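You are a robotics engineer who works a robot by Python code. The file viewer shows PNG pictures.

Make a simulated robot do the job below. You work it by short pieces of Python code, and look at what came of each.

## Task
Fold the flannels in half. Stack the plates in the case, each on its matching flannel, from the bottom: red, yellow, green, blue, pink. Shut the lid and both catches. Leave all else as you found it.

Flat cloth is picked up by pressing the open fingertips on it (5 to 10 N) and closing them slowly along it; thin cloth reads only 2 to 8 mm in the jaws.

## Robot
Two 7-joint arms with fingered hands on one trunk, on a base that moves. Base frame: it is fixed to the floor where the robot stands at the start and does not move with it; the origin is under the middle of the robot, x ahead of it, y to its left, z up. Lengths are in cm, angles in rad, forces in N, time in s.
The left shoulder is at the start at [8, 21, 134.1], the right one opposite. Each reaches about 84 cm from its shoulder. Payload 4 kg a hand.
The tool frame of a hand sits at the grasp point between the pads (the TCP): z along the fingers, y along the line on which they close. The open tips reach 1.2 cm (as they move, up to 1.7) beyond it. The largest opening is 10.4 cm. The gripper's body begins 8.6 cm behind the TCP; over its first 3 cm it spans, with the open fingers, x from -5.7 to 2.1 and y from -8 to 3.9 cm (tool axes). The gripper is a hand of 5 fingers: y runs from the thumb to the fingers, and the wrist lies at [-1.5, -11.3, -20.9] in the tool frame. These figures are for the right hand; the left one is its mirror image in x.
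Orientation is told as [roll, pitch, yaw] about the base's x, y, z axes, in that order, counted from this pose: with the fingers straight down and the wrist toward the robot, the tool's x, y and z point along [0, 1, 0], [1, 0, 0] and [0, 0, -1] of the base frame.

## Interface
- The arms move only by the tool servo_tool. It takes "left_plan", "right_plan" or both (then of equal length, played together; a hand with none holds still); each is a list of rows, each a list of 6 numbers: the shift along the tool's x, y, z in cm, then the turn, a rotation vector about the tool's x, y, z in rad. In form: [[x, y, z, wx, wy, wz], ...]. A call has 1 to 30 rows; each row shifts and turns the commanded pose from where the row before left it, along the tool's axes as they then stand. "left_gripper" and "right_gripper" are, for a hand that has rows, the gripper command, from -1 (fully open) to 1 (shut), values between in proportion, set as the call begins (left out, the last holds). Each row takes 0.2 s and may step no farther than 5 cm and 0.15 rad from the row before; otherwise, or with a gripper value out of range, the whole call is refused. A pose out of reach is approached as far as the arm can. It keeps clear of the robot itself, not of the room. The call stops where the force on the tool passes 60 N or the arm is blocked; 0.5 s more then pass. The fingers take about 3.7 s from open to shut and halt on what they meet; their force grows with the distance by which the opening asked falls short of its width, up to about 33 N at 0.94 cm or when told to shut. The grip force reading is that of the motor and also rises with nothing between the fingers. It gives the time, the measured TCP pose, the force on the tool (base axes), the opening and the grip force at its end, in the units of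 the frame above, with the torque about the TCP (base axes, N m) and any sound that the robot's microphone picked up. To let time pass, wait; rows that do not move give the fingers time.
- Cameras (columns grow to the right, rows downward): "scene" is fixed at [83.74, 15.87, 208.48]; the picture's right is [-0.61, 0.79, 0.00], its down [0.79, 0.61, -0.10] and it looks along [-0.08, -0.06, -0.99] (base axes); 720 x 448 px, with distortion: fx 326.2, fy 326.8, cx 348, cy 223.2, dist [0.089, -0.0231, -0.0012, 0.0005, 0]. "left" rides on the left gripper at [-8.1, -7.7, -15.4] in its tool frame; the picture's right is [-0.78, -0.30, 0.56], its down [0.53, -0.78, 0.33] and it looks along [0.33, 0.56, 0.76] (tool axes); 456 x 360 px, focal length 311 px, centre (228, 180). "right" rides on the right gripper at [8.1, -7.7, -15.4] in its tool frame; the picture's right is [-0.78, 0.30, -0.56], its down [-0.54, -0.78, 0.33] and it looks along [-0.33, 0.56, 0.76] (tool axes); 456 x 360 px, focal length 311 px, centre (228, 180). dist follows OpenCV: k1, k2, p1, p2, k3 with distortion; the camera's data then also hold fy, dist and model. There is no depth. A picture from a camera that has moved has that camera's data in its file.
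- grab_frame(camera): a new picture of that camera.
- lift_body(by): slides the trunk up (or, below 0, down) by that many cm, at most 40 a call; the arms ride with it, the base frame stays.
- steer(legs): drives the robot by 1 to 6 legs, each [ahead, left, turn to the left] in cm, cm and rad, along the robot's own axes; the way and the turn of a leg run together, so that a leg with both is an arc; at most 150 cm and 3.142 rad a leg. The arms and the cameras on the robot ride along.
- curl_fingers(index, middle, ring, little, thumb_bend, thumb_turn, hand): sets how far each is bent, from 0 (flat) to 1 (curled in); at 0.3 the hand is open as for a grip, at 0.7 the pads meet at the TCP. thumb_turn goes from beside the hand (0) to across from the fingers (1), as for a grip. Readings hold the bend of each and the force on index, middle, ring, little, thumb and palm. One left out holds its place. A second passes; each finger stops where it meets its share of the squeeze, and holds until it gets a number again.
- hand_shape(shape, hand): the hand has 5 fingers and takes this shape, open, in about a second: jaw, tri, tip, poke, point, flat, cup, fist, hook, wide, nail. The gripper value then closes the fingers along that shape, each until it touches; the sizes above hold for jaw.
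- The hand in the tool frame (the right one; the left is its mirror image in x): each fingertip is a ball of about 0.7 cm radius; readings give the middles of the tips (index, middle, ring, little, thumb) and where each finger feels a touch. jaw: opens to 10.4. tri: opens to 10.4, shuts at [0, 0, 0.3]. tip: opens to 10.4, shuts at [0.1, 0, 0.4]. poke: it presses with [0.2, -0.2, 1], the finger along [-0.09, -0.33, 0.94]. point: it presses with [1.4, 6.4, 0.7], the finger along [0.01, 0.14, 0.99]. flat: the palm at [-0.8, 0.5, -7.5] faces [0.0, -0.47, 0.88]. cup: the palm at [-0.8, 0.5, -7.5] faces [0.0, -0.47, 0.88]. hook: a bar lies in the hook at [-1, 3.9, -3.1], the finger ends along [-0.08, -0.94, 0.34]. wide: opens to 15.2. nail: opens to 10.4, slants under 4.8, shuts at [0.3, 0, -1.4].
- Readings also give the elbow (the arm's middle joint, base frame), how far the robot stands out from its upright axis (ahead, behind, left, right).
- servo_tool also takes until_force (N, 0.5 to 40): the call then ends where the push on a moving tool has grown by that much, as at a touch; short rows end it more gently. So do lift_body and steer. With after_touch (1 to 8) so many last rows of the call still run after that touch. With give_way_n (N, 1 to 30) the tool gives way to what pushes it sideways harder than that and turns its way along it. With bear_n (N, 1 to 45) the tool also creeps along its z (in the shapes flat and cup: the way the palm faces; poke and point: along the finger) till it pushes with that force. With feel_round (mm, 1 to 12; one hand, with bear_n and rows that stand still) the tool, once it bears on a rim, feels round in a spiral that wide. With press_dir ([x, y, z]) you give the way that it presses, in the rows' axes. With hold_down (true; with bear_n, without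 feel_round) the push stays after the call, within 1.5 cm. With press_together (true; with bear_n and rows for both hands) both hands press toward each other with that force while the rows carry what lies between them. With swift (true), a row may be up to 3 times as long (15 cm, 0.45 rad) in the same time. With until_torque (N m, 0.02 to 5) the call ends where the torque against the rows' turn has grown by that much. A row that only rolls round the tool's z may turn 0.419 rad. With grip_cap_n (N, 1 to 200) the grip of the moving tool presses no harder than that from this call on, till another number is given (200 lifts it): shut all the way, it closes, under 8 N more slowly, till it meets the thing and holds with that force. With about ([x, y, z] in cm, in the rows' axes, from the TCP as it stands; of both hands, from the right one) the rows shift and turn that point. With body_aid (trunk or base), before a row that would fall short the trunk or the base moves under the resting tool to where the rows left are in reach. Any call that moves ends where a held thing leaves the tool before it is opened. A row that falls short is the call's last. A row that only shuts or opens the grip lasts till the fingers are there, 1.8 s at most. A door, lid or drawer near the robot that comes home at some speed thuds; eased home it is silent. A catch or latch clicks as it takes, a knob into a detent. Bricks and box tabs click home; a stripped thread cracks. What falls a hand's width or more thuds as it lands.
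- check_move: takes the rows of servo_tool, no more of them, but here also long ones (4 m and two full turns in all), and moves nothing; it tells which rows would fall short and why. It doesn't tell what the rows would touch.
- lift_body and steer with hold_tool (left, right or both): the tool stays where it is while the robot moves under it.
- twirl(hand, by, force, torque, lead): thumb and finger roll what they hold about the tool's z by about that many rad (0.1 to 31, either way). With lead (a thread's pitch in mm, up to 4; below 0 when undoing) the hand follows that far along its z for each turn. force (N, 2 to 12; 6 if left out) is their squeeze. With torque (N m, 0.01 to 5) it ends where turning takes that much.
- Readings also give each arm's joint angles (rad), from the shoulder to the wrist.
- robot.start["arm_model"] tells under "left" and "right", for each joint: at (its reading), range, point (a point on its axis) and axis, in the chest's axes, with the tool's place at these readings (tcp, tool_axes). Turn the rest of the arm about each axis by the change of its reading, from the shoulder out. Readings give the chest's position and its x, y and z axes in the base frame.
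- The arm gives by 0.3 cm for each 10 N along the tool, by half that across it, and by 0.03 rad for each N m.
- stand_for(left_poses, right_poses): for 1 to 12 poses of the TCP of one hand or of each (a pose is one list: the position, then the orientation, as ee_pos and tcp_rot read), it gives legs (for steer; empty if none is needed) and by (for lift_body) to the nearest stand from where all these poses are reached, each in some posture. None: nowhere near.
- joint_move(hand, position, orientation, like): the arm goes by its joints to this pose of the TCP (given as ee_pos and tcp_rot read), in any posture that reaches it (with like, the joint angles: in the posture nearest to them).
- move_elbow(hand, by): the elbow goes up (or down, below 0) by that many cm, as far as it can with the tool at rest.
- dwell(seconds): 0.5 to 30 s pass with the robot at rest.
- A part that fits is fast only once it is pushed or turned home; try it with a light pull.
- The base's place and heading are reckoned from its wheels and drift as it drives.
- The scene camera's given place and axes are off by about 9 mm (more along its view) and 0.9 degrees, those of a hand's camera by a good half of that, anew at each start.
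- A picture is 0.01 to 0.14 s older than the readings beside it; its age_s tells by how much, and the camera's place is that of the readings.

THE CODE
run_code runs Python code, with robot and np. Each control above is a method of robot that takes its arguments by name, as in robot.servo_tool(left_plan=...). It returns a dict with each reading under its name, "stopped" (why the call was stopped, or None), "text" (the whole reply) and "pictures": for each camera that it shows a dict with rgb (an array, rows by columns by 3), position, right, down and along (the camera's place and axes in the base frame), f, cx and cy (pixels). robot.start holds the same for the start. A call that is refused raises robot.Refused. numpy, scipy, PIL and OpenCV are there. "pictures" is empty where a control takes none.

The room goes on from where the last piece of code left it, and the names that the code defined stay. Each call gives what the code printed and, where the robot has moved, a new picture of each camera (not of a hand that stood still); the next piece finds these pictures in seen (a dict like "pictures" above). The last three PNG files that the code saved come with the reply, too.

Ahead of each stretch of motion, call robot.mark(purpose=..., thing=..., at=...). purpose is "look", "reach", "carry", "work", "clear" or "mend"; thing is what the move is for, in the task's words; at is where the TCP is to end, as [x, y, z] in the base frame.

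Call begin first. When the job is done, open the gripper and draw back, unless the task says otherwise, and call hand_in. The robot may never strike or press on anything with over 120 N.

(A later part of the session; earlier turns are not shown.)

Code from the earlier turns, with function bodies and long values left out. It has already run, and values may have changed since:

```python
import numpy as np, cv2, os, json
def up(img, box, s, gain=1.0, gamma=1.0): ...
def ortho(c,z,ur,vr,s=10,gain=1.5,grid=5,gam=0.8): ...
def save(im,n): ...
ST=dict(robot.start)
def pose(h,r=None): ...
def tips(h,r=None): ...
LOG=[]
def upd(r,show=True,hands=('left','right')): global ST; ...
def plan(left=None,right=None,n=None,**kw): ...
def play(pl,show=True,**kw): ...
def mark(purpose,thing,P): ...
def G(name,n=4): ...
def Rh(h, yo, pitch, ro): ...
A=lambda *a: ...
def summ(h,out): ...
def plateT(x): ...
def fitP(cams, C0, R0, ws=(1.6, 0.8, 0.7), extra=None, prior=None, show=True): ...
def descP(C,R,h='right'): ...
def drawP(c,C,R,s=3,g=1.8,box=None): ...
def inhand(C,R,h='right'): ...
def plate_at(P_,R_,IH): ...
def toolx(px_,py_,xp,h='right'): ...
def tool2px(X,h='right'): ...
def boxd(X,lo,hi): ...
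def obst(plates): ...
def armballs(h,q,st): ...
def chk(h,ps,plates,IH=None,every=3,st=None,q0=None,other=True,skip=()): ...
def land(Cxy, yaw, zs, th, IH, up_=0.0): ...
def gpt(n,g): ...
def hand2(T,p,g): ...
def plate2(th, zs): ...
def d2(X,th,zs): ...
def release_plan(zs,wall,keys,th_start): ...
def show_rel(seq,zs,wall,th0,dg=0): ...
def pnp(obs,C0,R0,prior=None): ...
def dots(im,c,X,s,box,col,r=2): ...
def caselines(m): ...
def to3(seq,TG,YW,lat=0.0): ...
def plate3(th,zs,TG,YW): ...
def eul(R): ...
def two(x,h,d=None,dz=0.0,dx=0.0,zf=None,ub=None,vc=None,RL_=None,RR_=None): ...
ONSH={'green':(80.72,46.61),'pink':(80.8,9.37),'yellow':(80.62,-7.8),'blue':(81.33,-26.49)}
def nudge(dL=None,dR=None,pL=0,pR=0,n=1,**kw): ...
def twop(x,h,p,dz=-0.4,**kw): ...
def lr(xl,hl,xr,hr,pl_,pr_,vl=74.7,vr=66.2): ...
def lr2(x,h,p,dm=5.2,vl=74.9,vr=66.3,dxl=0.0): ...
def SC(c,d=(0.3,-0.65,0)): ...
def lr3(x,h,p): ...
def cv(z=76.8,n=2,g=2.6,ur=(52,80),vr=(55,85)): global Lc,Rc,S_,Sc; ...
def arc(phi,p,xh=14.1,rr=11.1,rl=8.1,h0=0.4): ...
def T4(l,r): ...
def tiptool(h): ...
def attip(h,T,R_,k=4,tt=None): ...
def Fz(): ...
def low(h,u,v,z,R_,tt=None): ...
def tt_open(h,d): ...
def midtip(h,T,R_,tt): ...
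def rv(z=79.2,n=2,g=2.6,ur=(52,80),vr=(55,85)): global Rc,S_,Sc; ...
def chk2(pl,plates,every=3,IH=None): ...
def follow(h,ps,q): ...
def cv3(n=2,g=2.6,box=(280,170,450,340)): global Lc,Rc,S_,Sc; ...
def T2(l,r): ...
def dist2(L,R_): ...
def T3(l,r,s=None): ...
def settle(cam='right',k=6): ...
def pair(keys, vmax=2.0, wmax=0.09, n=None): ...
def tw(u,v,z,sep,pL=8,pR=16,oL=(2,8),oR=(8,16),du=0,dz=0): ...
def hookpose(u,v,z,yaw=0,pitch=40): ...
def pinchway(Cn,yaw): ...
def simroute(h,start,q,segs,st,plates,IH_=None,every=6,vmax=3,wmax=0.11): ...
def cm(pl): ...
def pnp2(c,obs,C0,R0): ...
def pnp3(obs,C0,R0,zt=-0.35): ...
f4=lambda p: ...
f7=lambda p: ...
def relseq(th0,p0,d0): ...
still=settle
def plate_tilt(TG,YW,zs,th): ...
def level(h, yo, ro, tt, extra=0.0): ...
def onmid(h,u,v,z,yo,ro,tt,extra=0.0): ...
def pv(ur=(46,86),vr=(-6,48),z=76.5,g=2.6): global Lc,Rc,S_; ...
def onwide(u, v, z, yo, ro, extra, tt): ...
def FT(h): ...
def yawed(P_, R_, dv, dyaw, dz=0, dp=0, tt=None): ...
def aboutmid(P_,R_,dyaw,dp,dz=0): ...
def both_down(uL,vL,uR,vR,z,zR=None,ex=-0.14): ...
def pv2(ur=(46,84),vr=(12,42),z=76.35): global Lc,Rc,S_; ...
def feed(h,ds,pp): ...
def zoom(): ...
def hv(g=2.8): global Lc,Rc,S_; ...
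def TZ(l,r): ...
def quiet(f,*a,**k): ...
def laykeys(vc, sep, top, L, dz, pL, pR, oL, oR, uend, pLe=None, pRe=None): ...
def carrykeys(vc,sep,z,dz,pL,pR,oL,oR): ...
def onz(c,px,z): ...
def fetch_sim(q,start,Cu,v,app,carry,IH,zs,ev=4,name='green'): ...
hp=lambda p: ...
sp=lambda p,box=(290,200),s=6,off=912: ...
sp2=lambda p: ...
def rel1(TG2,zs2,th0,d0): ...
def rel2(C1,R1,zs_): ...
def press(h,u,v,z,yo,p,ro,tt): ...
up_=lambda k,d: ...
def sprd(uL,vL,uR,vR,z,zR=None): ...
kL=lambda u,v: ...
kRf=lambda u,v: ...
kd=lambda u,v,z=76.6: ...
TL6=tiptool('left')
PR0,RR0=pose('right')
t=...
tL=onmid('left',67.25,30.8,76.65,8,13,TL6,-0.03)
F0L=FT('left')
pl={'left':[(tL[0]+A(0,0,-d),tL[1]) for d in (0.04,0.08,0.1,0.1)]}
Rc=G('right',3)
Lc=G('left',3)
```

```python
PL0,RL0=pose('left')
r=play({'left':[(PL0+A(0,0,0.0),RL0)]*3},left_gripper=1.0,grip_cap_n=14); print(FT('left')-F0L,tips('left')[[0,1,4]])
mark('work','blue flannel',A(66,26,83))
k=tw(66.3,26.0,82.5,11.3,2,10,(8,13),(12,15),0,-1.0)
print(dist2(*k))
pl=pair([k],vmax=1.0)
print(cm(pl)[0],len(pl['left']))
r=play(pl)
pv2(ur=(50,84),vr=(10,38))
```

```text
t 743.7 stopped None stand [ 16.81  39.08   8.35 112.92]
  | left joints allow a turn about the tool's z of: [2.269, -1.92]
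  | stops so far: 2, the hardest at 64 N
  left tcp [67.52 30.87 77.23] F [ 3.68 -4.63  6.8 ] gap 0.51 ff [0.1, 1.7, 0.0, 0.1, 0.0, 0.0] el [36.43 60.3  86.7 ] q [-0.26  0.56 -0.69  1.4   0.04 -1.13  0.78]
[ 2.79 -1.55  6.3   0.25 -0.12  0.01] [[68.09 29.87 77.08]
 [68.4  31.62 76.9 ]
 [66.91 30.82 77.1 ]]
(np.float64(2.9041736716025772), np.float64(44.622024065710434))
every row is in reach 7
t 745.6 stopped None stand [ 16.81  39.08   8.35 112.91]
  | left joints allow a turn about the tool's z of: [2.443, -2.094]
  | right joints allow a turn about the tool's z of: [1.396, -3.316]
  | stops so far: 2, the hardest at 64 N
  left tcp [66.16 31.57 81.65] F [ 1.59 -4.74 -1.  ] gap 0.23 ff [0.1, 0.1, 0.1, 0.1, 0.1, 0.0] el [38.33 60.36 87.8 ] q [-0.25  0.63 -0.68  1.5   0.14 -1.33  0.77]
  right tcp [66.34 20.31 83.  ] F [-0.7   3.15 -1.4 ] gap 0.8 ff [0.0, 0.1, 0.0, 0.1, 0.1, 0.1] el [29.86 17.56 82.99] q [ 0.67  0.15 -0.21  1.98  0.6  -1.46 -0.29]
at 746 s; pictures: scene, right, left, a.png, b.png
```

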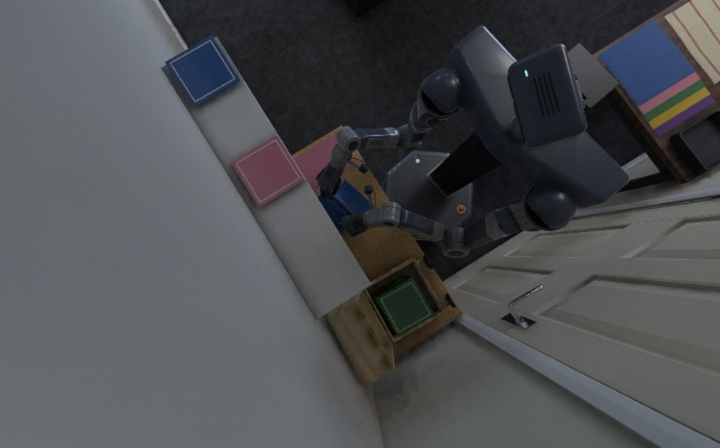

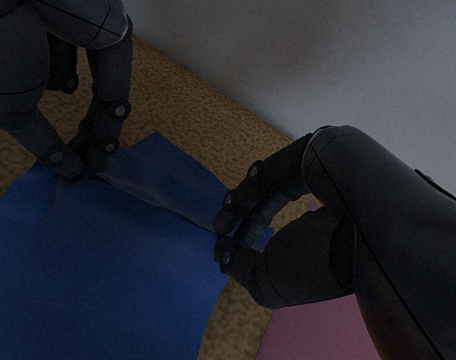

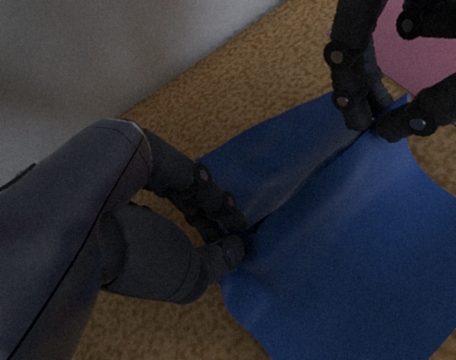

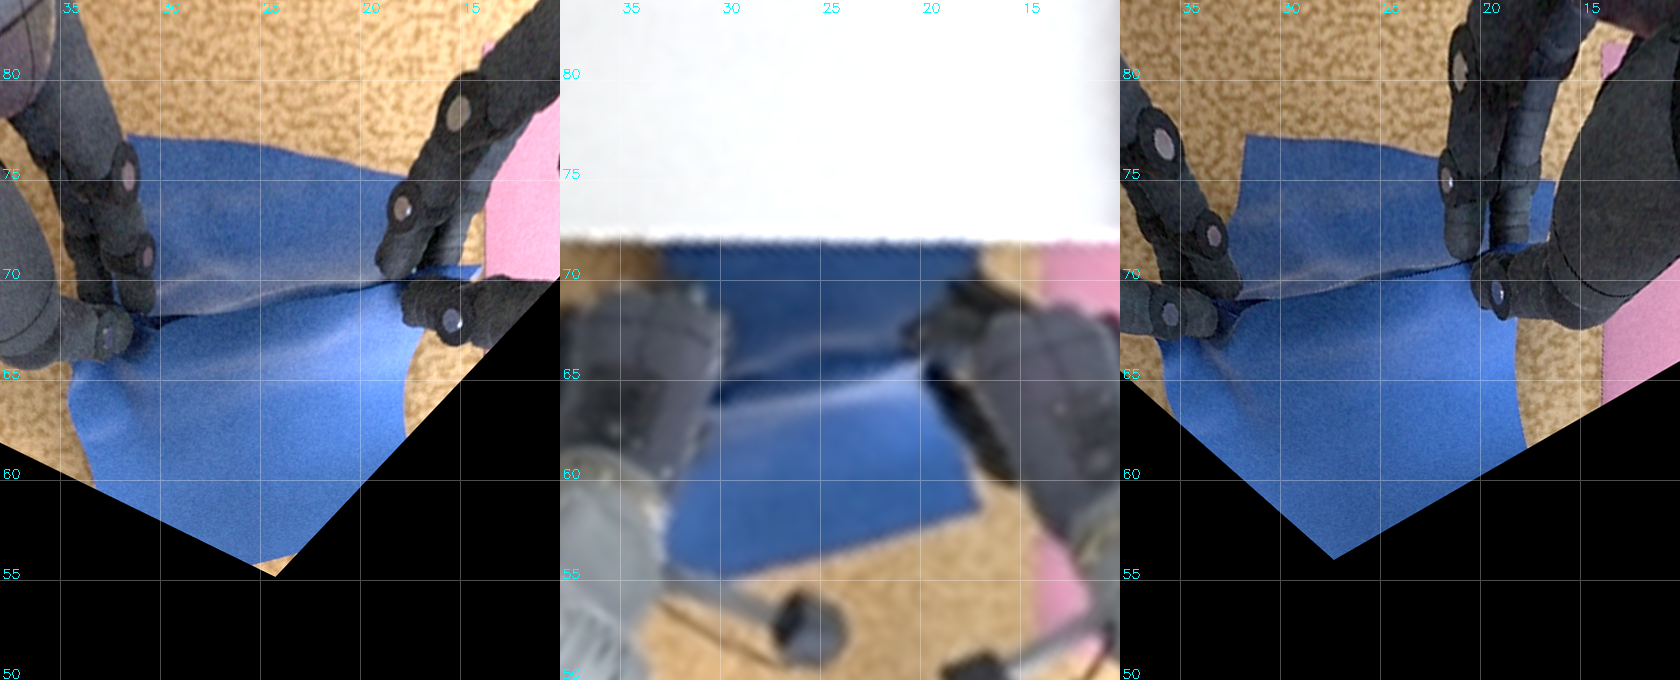

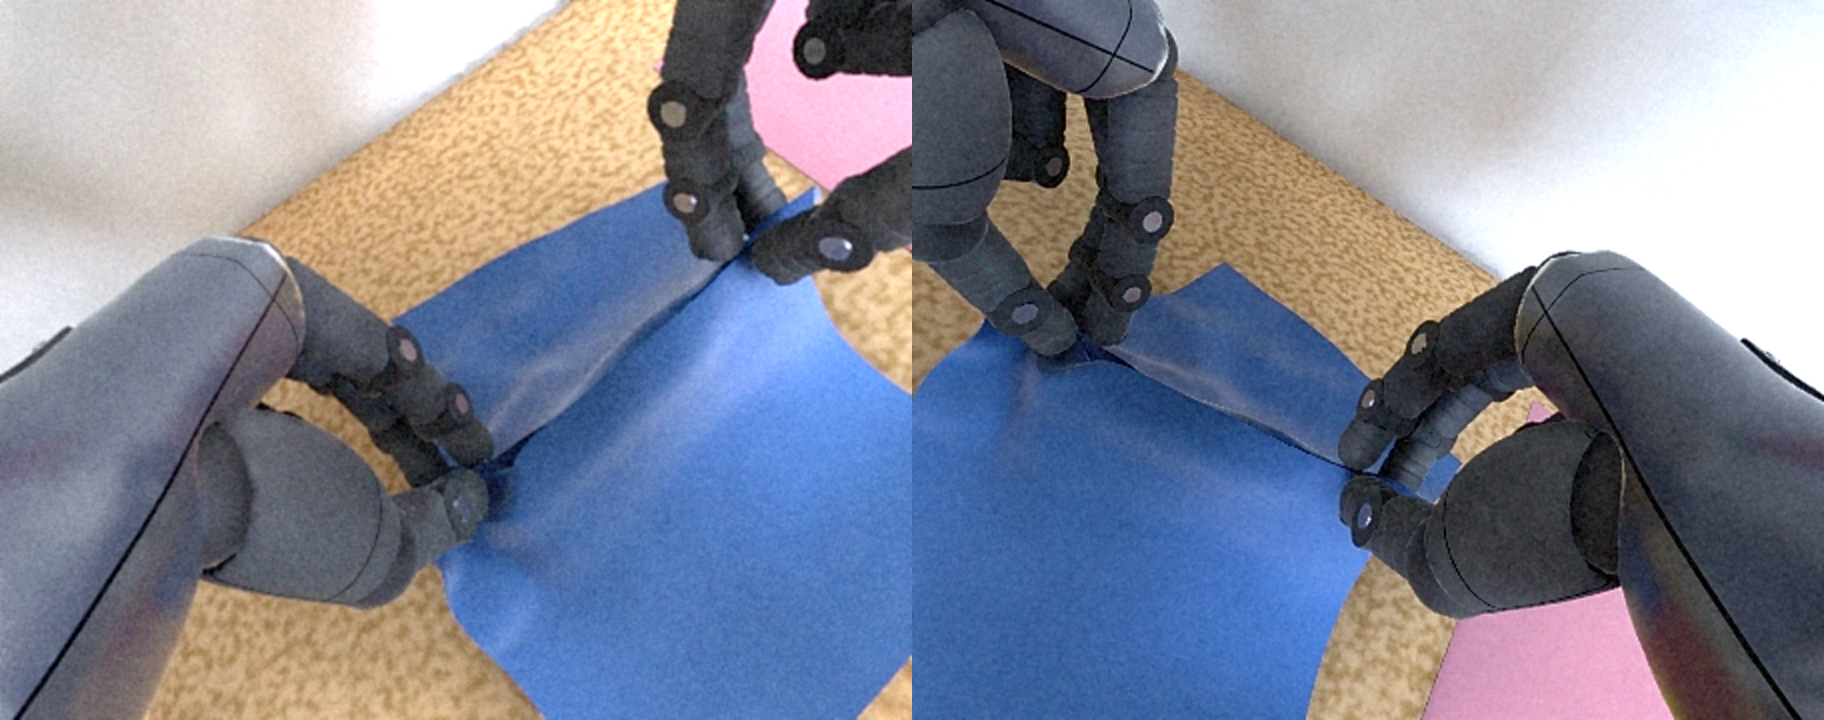

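```python
SEP=11.0
ks=[tw(64.6,27,86.5,SEP,5,13,(7,12),(12,15),0,0),tw(62.5,28.2,92.5,SEP,7,17,(6,11),(12,14),0,0.8)]
print([dist2(*k) for k in ks])
pl=pair(ks,vmax=1.6); print(cm(pl)[0],len(pl['left'])); w=chk2(pl,ONSH,3)
mark('work','blue flannel',ks[-1][0][0])
if w>0.8 and cm(pl)[0].startswith('every'):
    r=play(pl); still(); hv()
```

```text
[(np.float64(2.53986170849028), np.float64(45.054961017324814)), (np.float64(2.634230897068771), np.float64(45.76050739245269))]
every row is in reach 10
 0  l [66.  31.7 82.1] q[-0.3  0.7 -0.7  1.5  0.1 -1.3  0.8] 4.6 table#8 r [66.2 20.4 83.3] q[ 0.7  0.2 -0.2  2.   0.6 -1.5 -0.3] 5.9 table#8 | apart 2.8
 3  l [64.8 32.4 85.9] q[-0.3  0.7 -0.7  1.6  0.1 -1.4  0.8] 5.8 k1#20 r [64.8 21.4 86. ] q[ 0.7  0.2 -0.2  2.1  0.6 -1.5 -0.3] 8.6 table#8 | apart 2.6
 6  l [63.4 33.2 90. ] q[-0.3  0.7 -0.7  1.7  0.1 -1.6  0.8] 5.1 k1#18 r [63.4 22.2 89.5] q[ 0.7  0.2 -0.2  2.2  0.6 -1.6 -0.2] 12.1 table#8 | apart 2.6
 9  l [62.5 33.7 92.9] q[-0.3  0.8 -0.7  1.8  0.1 -1.7  0.8] 4.5 k1#18 r [62.5 22.7 92.1] q[ 0.7  0.2 -0.2  2.3  0.6 -1.6 -0.1] 11.2 shelf#6 | apart 2.6
t 748.1 stopped None stand [ 16.81  39.08   8.35 112.91]
  | left joints allow a turn about the tool's z of: [3.84, -0.524]
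  | right joints allow a turn about the tool's z of: [0.873, -3.84]
  | stops so far: 2, the hardest at 64 N
  left tcp [62.51 33.73 92.82] F [ 1.47 -3.51 -0.7 ] gap 0.13 ff [0.0, 0.1, 0.0, 0.0, 0.0, 0.0] el [40.8  59.47 89.7 ] q [-0.28  0.74 -0.65  1.8   0.08 -1.69  0.8 ]
  right tcp [62.44 22.7  92.18] F [ 0.17 -0.47 -0.7 ] gap 0.8 ff [0.1, 0.0, 0.0, 0.0, 0.0, 0.0] el [31.02 17.03 83.1 ] q [ 0.65  0.19 -0.2   2.29  0.63 -1.63 -0.13]
at 750 s; pictures: scene, right, left, b.png, c.png
```

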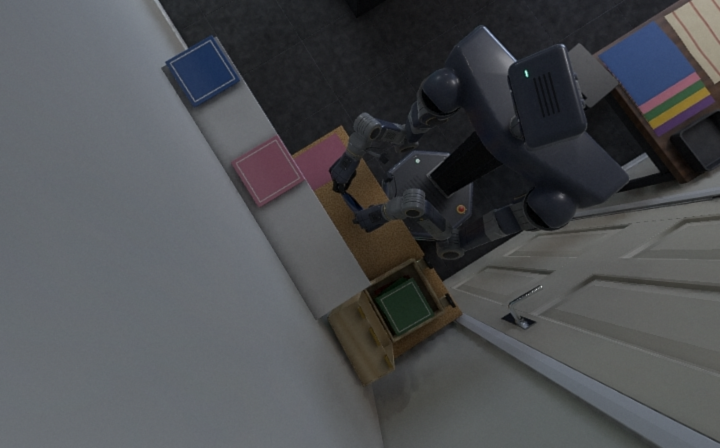

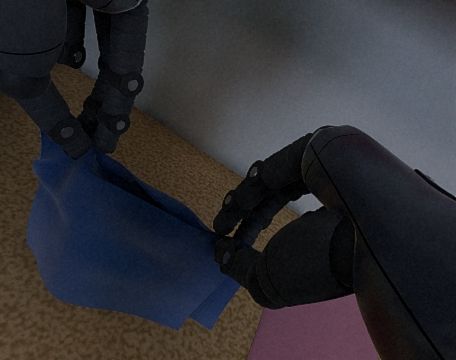

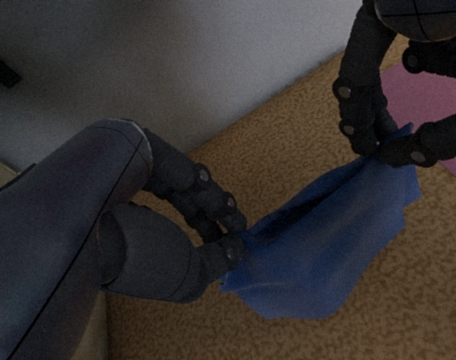

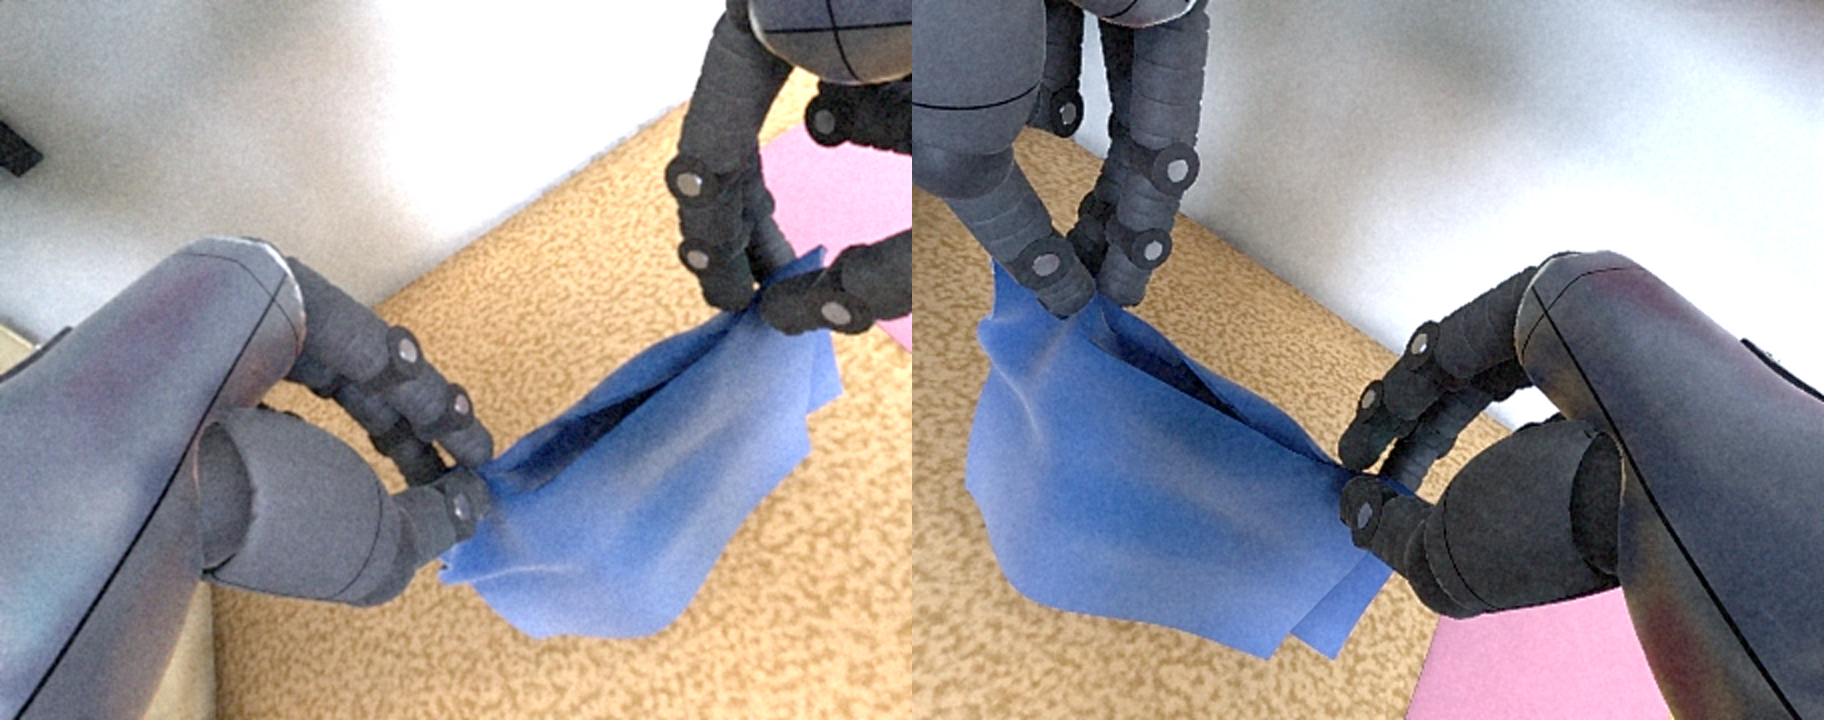

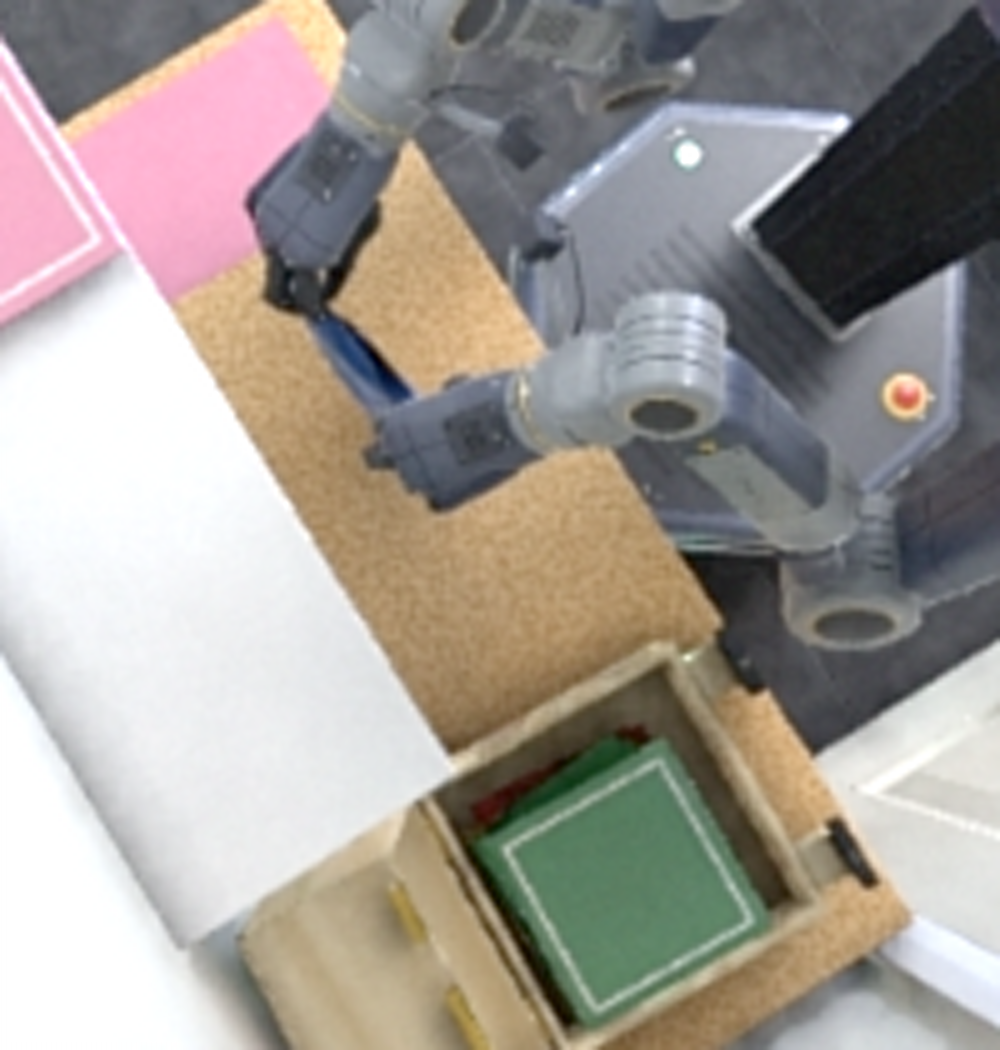

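```python
Rc=G('right',8);Lc=G('left',8)
save(np.hstack([up(Lc['rgb'],(190,190,320,330),7,3.4,0.75),up(Rc['rgb'],(10,110,140,250),7,3.4,0.75)]),'a.png')
print('near R corner',T2((810,452),(1268,659)))
print('far R corner',T2((843,395),(1335,659)))
print('near L corner?',T2((535,638),(967,488)))
print('L flap',T2((441,580),(978,322)))
print(tips('left')[[0,1,4]],tips('right')[[0,1,4]])
print([ (l['time'],l['left_finger_gap']) for l in LOG[-8:]])
print({k:v for k,v in ST.items() if k.startswith('left') and 'angle' not in k})
```

```text
near R corner (array([61.95, 21.62, 79.81]), [array([ 0. , -0.4]), array([-0.4,  0.2])])
far R corner (array([62.93, 19.27, 81.05]), [array([ 0.1, -0.7]), array([-0.7,  0.3])])
near L corner? (array([61.09, 36.44, 79.04]), [array([ 0. , -0.3]), array([-0.4,  0.1])])
L flap (array([60.99, 36.14, 89.52]), [array([ 0. , -0.1]), array([-0.1,  0. ])])
[[63.05 32.66 92.68]
 [63.16 34.54 92.46]
 [61.85 33.71 92.51]] [[63.18 23.68 92.34]
 [63.47 22.12 91.94]
 [61.81 22.7  91.97]]
[(735.4, 5.15), (736.6, 5.19), (738.5, 5.13), (740.4, 4.01), (741.6, 2.24), (743.7, 0.51), (745.6, 0.23), (748.1, 0.13)]
{'left_ee_pos': [69.83, 10.12, 92.82], 'left_tcp_rot': [-0.19, -0.12, -0.461], 'left_wrist_force': [0.2, -3.8, -0.7], 'left_ft_torque': [0.47, -0.14, 0.04], 'left_finger_gap': 0.13, 'left_finger_force': 6.2, 'left_shape': 'tri', 'left_bend': [0.7, 0.71, 1.0, 1.0, 0.68, 1.0], 'left_finger forces': [0.0, 0.1, 0.0, 0.0, 0.0, 0.0], 'left_fingertips': [[-0.94, 0.63, 0.4], [0.94, 0.51, 0.25], [2.54, -0.43, -6.48], [3.78, -0.64, -7.04], [-0.04, -0.69, 0.24]], 'left_elbow': [58.41, 41.8, 89.7], 'left_mean force': [2.06, -6.06, 6.23], "left joints allow a turn about the tool's z of": [3.84, -0.524], 'left hand out of reach, approached as far as the arm can': 'row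 23 (row 23: the arm would meet the other arm; short by 0.4 cm and 0.07 rad)', 'left_touch': [None, [1.32, 0.56, 0.99], None, None, None]}
at 750 s; pictures: a.png
```

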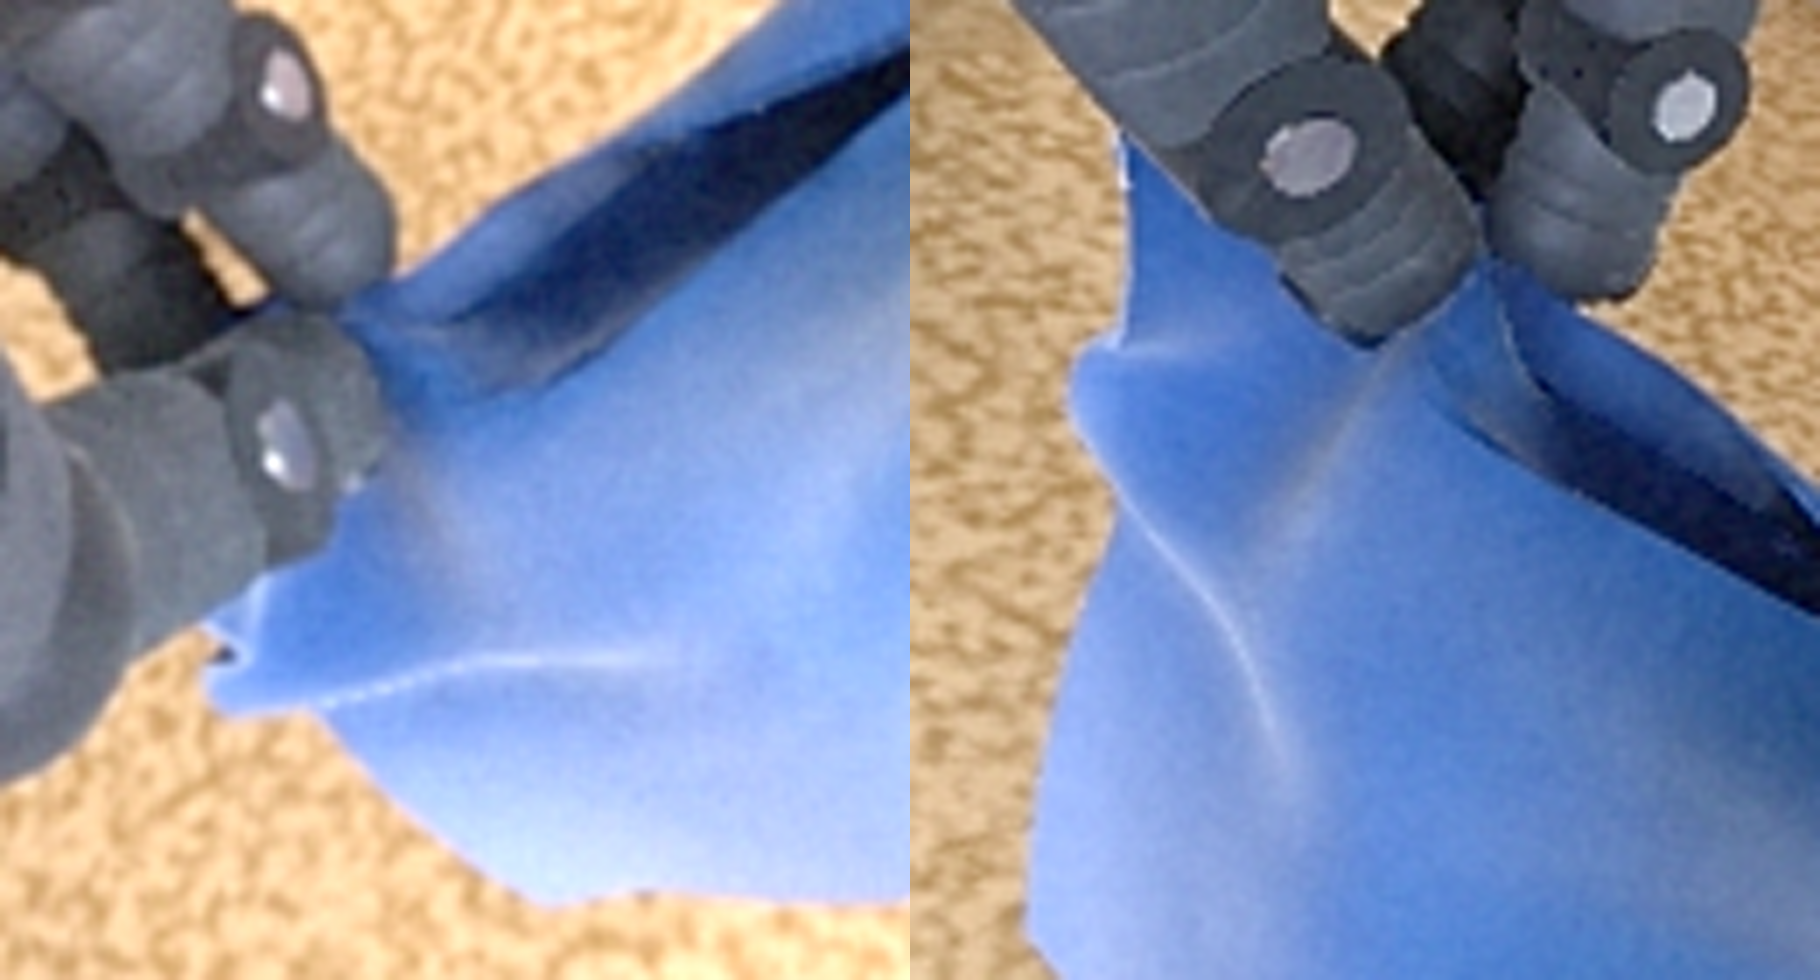

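```python
A0=up(Lc['rgb'],(190,190,320,330),7,3.4,0.75); B0_=up(Rc['rgb'],(10,110,140,250),7,3.4,0.75)
r=upd(robot.dwell(seconds=3))
Rc=G('right',8);Lc=G('left',8)
save(np.hstack([up(Lc['rgb'],(190,190,320,330),7,3.4,0.75),up(Rc['rgb'],(10,110,140,250),7,3.4,0.75)]),'a.png')
print(ST['left_finger_gap'],ST['left_finger_force'],ST['left_fingertips'])
```

```text
t 753.2 stopped None stand [ 16.81  39.08   8.35 112.91]
  | stops so far: 2, the hardest at 64 N
  left tcp [62.48 33.75 92.87] F [ 2.26 -3.65 -1.5 ] gap 0.13 ff [0.0, 0.0, 0.1, 0.1, 0.0, 0.0] el [40.89 59.5  89.7 ] q [-0.28  0.74 -0.65  1.8   0.08 -1.69  0.8 ]
  right tcp [62.44 22.72 92.17] F [ 0.23 -0.34 -0.7 ] gap 0.8 ff [0.0, 0.1, 0.0, 0.0, 0.1, 0.0] el [31.02 17.03 83.1 ] q [ 0.65  0.19 -0.2   2.29  0.63 -1.63 -0.13]
0.13 6.4 [[-0.94, 0.63, 0.4], [0.94, 0.51, 0.25], [2.54, -0.43, -6.48], [3.78, -0.64, -7.04], [-0.04, -0.69, 0.24]]
at 753 s; pictures: scene, a.png
```

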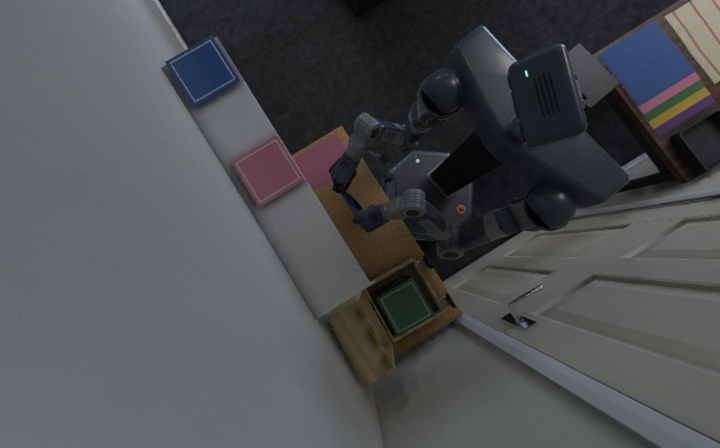

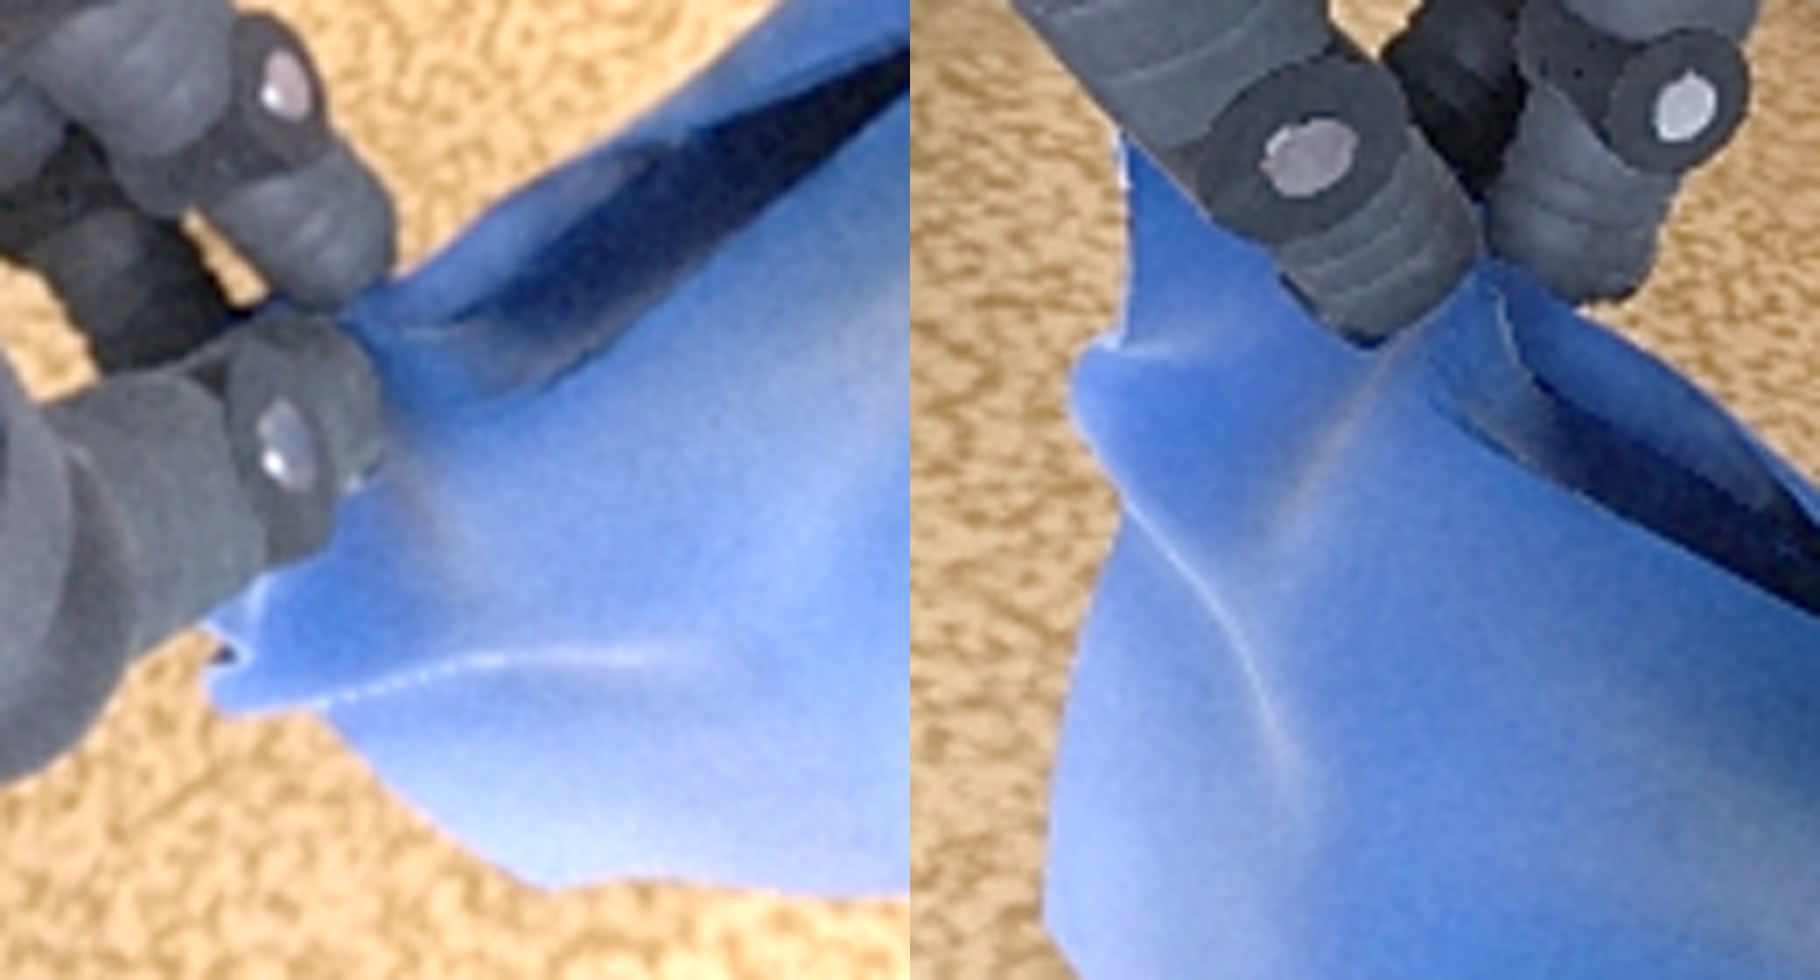

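```python
SEP=10.9; VC=70.1
pL,pR,oL,oR=13,30,(-3,-1),(14,15)
ks=carrykeys(VC,SEP,98.5,1.6,pL,pR,oL,oR)[:2]+[tw(58.3,VC-5,98.5,SEP,pL,pR,oL,oR,0,1.6),tw(57.2,VC,96.9,SEP,pL,pR,oL,oR,0,1.6)]
print([np.round(dist2(*k),1) for k in ks])
plc=pair(ks,vmax=2.2); print(len(plc['left']))
def laypts(top,uend,dz0=2.0):
    pts=[(56.2,93.6,0),(56.4,91.8,0),(59.4,91.0,.05),(62.2,89.4,.25),(64.8,87.2,.5),(67.0,85,.75),(uend,82.9,1)]
    return [tw(u,VC,z+top-80.1,SEP,pL,pR-8*w,oL,oR,dz0*np.sin(w*np.pi/2),dz0*np.cos(w*np.pi/2)) for u,z,w in pts]
kl=laypts(81.5,68.7)
print([np.round(dist2(*k),1) for k in kl])
full=pair(ks+kl,vmax=3.0); print(len(full['left']))
w=chk2(full,ONSH,3); print(w); print(cm(plc)); print(cm(full))
```

```text
[array([ 2.4, 53.5]), array([ 2.3, 64.3]), array([ 2.5, 76.1]), array([ 2.5, 81.1])]
22
[array([ 2.7, 81.1]), array([ 2.7, 81.1]), array([ 2.7, 81.1]), array([ 2.5, 81.1]), array([ 2.2, 81.1]), array([ 1.8, 81.1]), array([ 1.3, 81.1])]
24
 0  l [62.5 34.7 93.3] q[-0.3  0.8 -0.6  1.8  0.1 -1.7  0.8] 4.6 k1#18 r [62.4 23.7 92.5] q[ 0.6  0.2 -0.2  2.3  0.6 -1.6 -0.1] 11.0 shelf#6 | apart 2.6
 3  l [62.1 42.1 96.4] q[-0.1  0.8 -0.6  1.9  0.1 -1.8  0.7] 4.5 k1#18 r [62.1 31.2 94.8] q[ 0.4  0.2 -0.4  2.4  0.4 -1.5  0.1] 10.0 shelf#6 | apart 2.4
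 6  l [61.1 50.5 98.5] q[ 0.   0.8 -0.6  2.1  0.2 -2.   0.5] 5.1 k1#18 r [61.1 39.6 96.9] q[ 0.2  0.3 -0.6  2.3  0.  -1.5  0.4] 10.0 shelf#6 | apart 2.3
 9  l [59.8 59.1 99.3] q[ 0.3  0.7 -0.5  2.2  0.2 -2.   0.3] 7.6 k1#18 r [59.8 48.2 97.7] q[-0.1  0.4 -0.7  2.2 -0.3 -1.5  0.7] 8.0 table#18 | apart 2.3
12  l [58.7 67.8 99.3] q[ 0.5  0.7 -0.3  2.2  0.4 -1.9  0.1] 7.1 lever#22 r [58.7 56.9 97.7] q[-0.3  0.6 -0.8  2.  -0.4 -1.5  0.9] 7.6 table#18 | apart 2.4
15  l [57.  75.6 97.4] q[ 0.7  0.6 -0.2  2.2  0.5 -1.9 -0.1] 2.4 lever#23 r [57.  64.6 95.8] q[-0.5  0.7 -0.8  1.7 -0.5 -1.5  1.1] 8.9 table#18 | apart 2.5
18  l [61.2 75.6 92.6] q[ 0.6  0.5 -0.3  2.   0.4 -1.6 -0.2] 2.6 lever#24 r [60.8 64.6 90.6] q[-0.4  0.6 -0.8  1.6 -0.5 -1.3  1.2] 7.4 k1#11 | apart 2.6
21  l [67.8 75.5 86.9] q[ 0.6  0.5 -0.3  1.8  0.4 -1.4 -0.2] 5.3 cL#8 r [66.  64.7 86.1] q[-0.4  0.6 -0.7  1.4 -0.3 -1.1  1.1] 5.9 cR#8 | apart 1.8
22  l [69.1 75.6 85.2] q[ 0.5  0.5 -0.3  1.7  0.4 -1.3 -0.2] 3.8 cL#8 r [67.2 64.6 84.9] q[-0.3  0.7 -0.7  1.4 -0.3 -1.1  1.1] 5.2 cR#8 | apart 1.4
23  l [69.7 75.6 84.3] q[ 0.5  0.5 -0.3  1.7  0.3 -1.2 -0.2] 3.2 cL#8 r [67.7 64.6 84.3] q[-0.3  0.7 -0.7  1.3 -0.3 -1.1  1.1] 4.9 cR#8 | apart 1.3
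1.2715752893827377
['every row is in reach', 'left fingertips at the last pose, as now bent (base frame): [[79.5, 50.2, 97.5], [79.9, 51.9, 97.6], [78.0, 54.0, 104.0], [78.1, 55.3, 104.5], [78.5, 51.3, 97.4]]', 'right fingertips at the last pose, as now bent (base frame): [[76.5, 41.7, 96.3], [76.5, 40.0, 95.9], [71.9, 37.2, 100.7], [71.6, 36.0, 100.7], [75.1, 41.1, 95.6]]']
['every row is in reach', 'left fingertips at the last pose, as now bent (base frame): [[91.3, 45.9, 84.1], [91.7, 47.6, 84.2], [89.8, 49.8, 90.6], [89.9, 51.0, 91.1], [90.3, 47.0, 84.0]]', 'right fingertips at the last pose, as now bent (base frame): [[86.5, 38.0, 84.5], [86.4, 36.4, 84.0], [82.4, 33.5, 89.3], [82.2, 32.2, 89.4], [85.0, 37.4, 83.9]]']
at 753 s; pictures: scene
```

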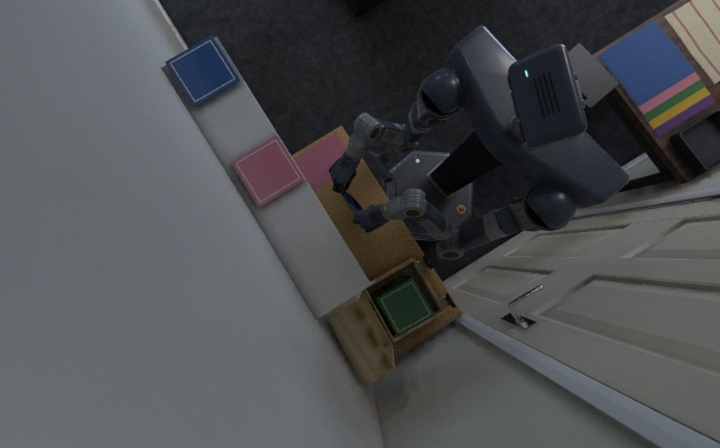

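```python
pL=14
ks=carrykeys(VC,SEP,97.6,1.6,pL,pR,oL,oR)[:2]+[tw(58.3,VC-5,97.8,SEP,pL,pR,oL,oR,0,1.6),tw(57.2,VC,96.9,SEP,pL,pR,oL,oR,0,1.6)]
plc=pair(ks,vmax=1.9); print(len(plc['left']))
w=chk2(plc,ONSH,6); c=cm(plc); print(w,c[0])
mark('carry','blue flannel',A(69.7,75.5,84.3))
if w>1.0 and c[0].startswith('every'):
    r=play(plc); still(); hv()
```

```text
25
 0  l [62.5 34.4 93.1] q[-0.3  0.8 -0.6  1.8  0.1 -1.7  0.8] 4.6 k1#18 r [62.4 23.3 92.3] q[ 0.6  0.2 -0.2  2.3  0.6 -1.6 -0.1] 11.1 shelf#6 | apart 2.6
 6  l [61.9 44.5 96.1] q[-0.1  0.7 -0.6  2.   0.1 -1.8  0.6] 5.0 k1#18 r [61.9 33.6 94.5] q[ 0.4  0.2 -0.4  2.4  0.3 -1.5  0.2] 10.4 shelf#6 | apart 2.3
12  l [60.3 55.4 98.3] q[ 0.2  0.7 -0.5  2.2  0.2 -1.9  0.4] 6.9 k1#18 r [60.3 44.5 96.7] q[ 0.   0.3 -0.7  2.3 -0.2 -1.5  0.6] 9.6 table#18 | apart 2.1
18  l [58.9 66.4 98.6] q[ 0.5  0.6 -0.4  2.2  0.4 -1.9  0.1] 8.1 lever#22 r [58.9 55.5 97. ] q[-0.3  0.5 -0.8  2.  -0.4 -1.5  0.9] 7.5 table#18 | apart 2.1
24  l [57.2 75.6 97.7] q[ 0.7  0.6 -0.2  2.2  0.5 -1.9 -0.1] 2.4 lever#23 r [57.2 64.6 96.1] q[-0.5  0.7 -0.8  1.7 -0.5 -1.5  1.1] 9.0 table#18 | apart 2.2
2.0513249381185448 every row is in reach
t 759.4 stopped None stand [ 16.81  39.08   8.35 112.98]
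  | left joints allow a turn about the tool's z of: [2.967, -0.698]
  | right joints allow a turn about the tool's z of: [2.618, -4.363]
  | stops so far: 2, the hardest at 64 N
  left tcp [56.96 75.48 97.8 ] F [ 3.85 -5.1  -0.5 ] gap 0.13 ff [0.0, 0.0, 0.0, 0.1, 0.1, 0.0] el [31.32 72.38 86.9 ] q [ 0.7   0.59 -0.21  2.19  0.56 -1.87 -0.14]
  right tcp [57.22 64.58 95.93] F [1.07 1.76 1.1 ] gap 0.59 ff [0.0, 0.0, 0.0, 0.1, 0.0, 0.0] el [43.27 29.46 89.3 ] q [-0.52  0.71 -0.8   1.72 -0.47 -1.51  1.13]
at 760 s; pictures: scene, right, left, b.png, c.png
```

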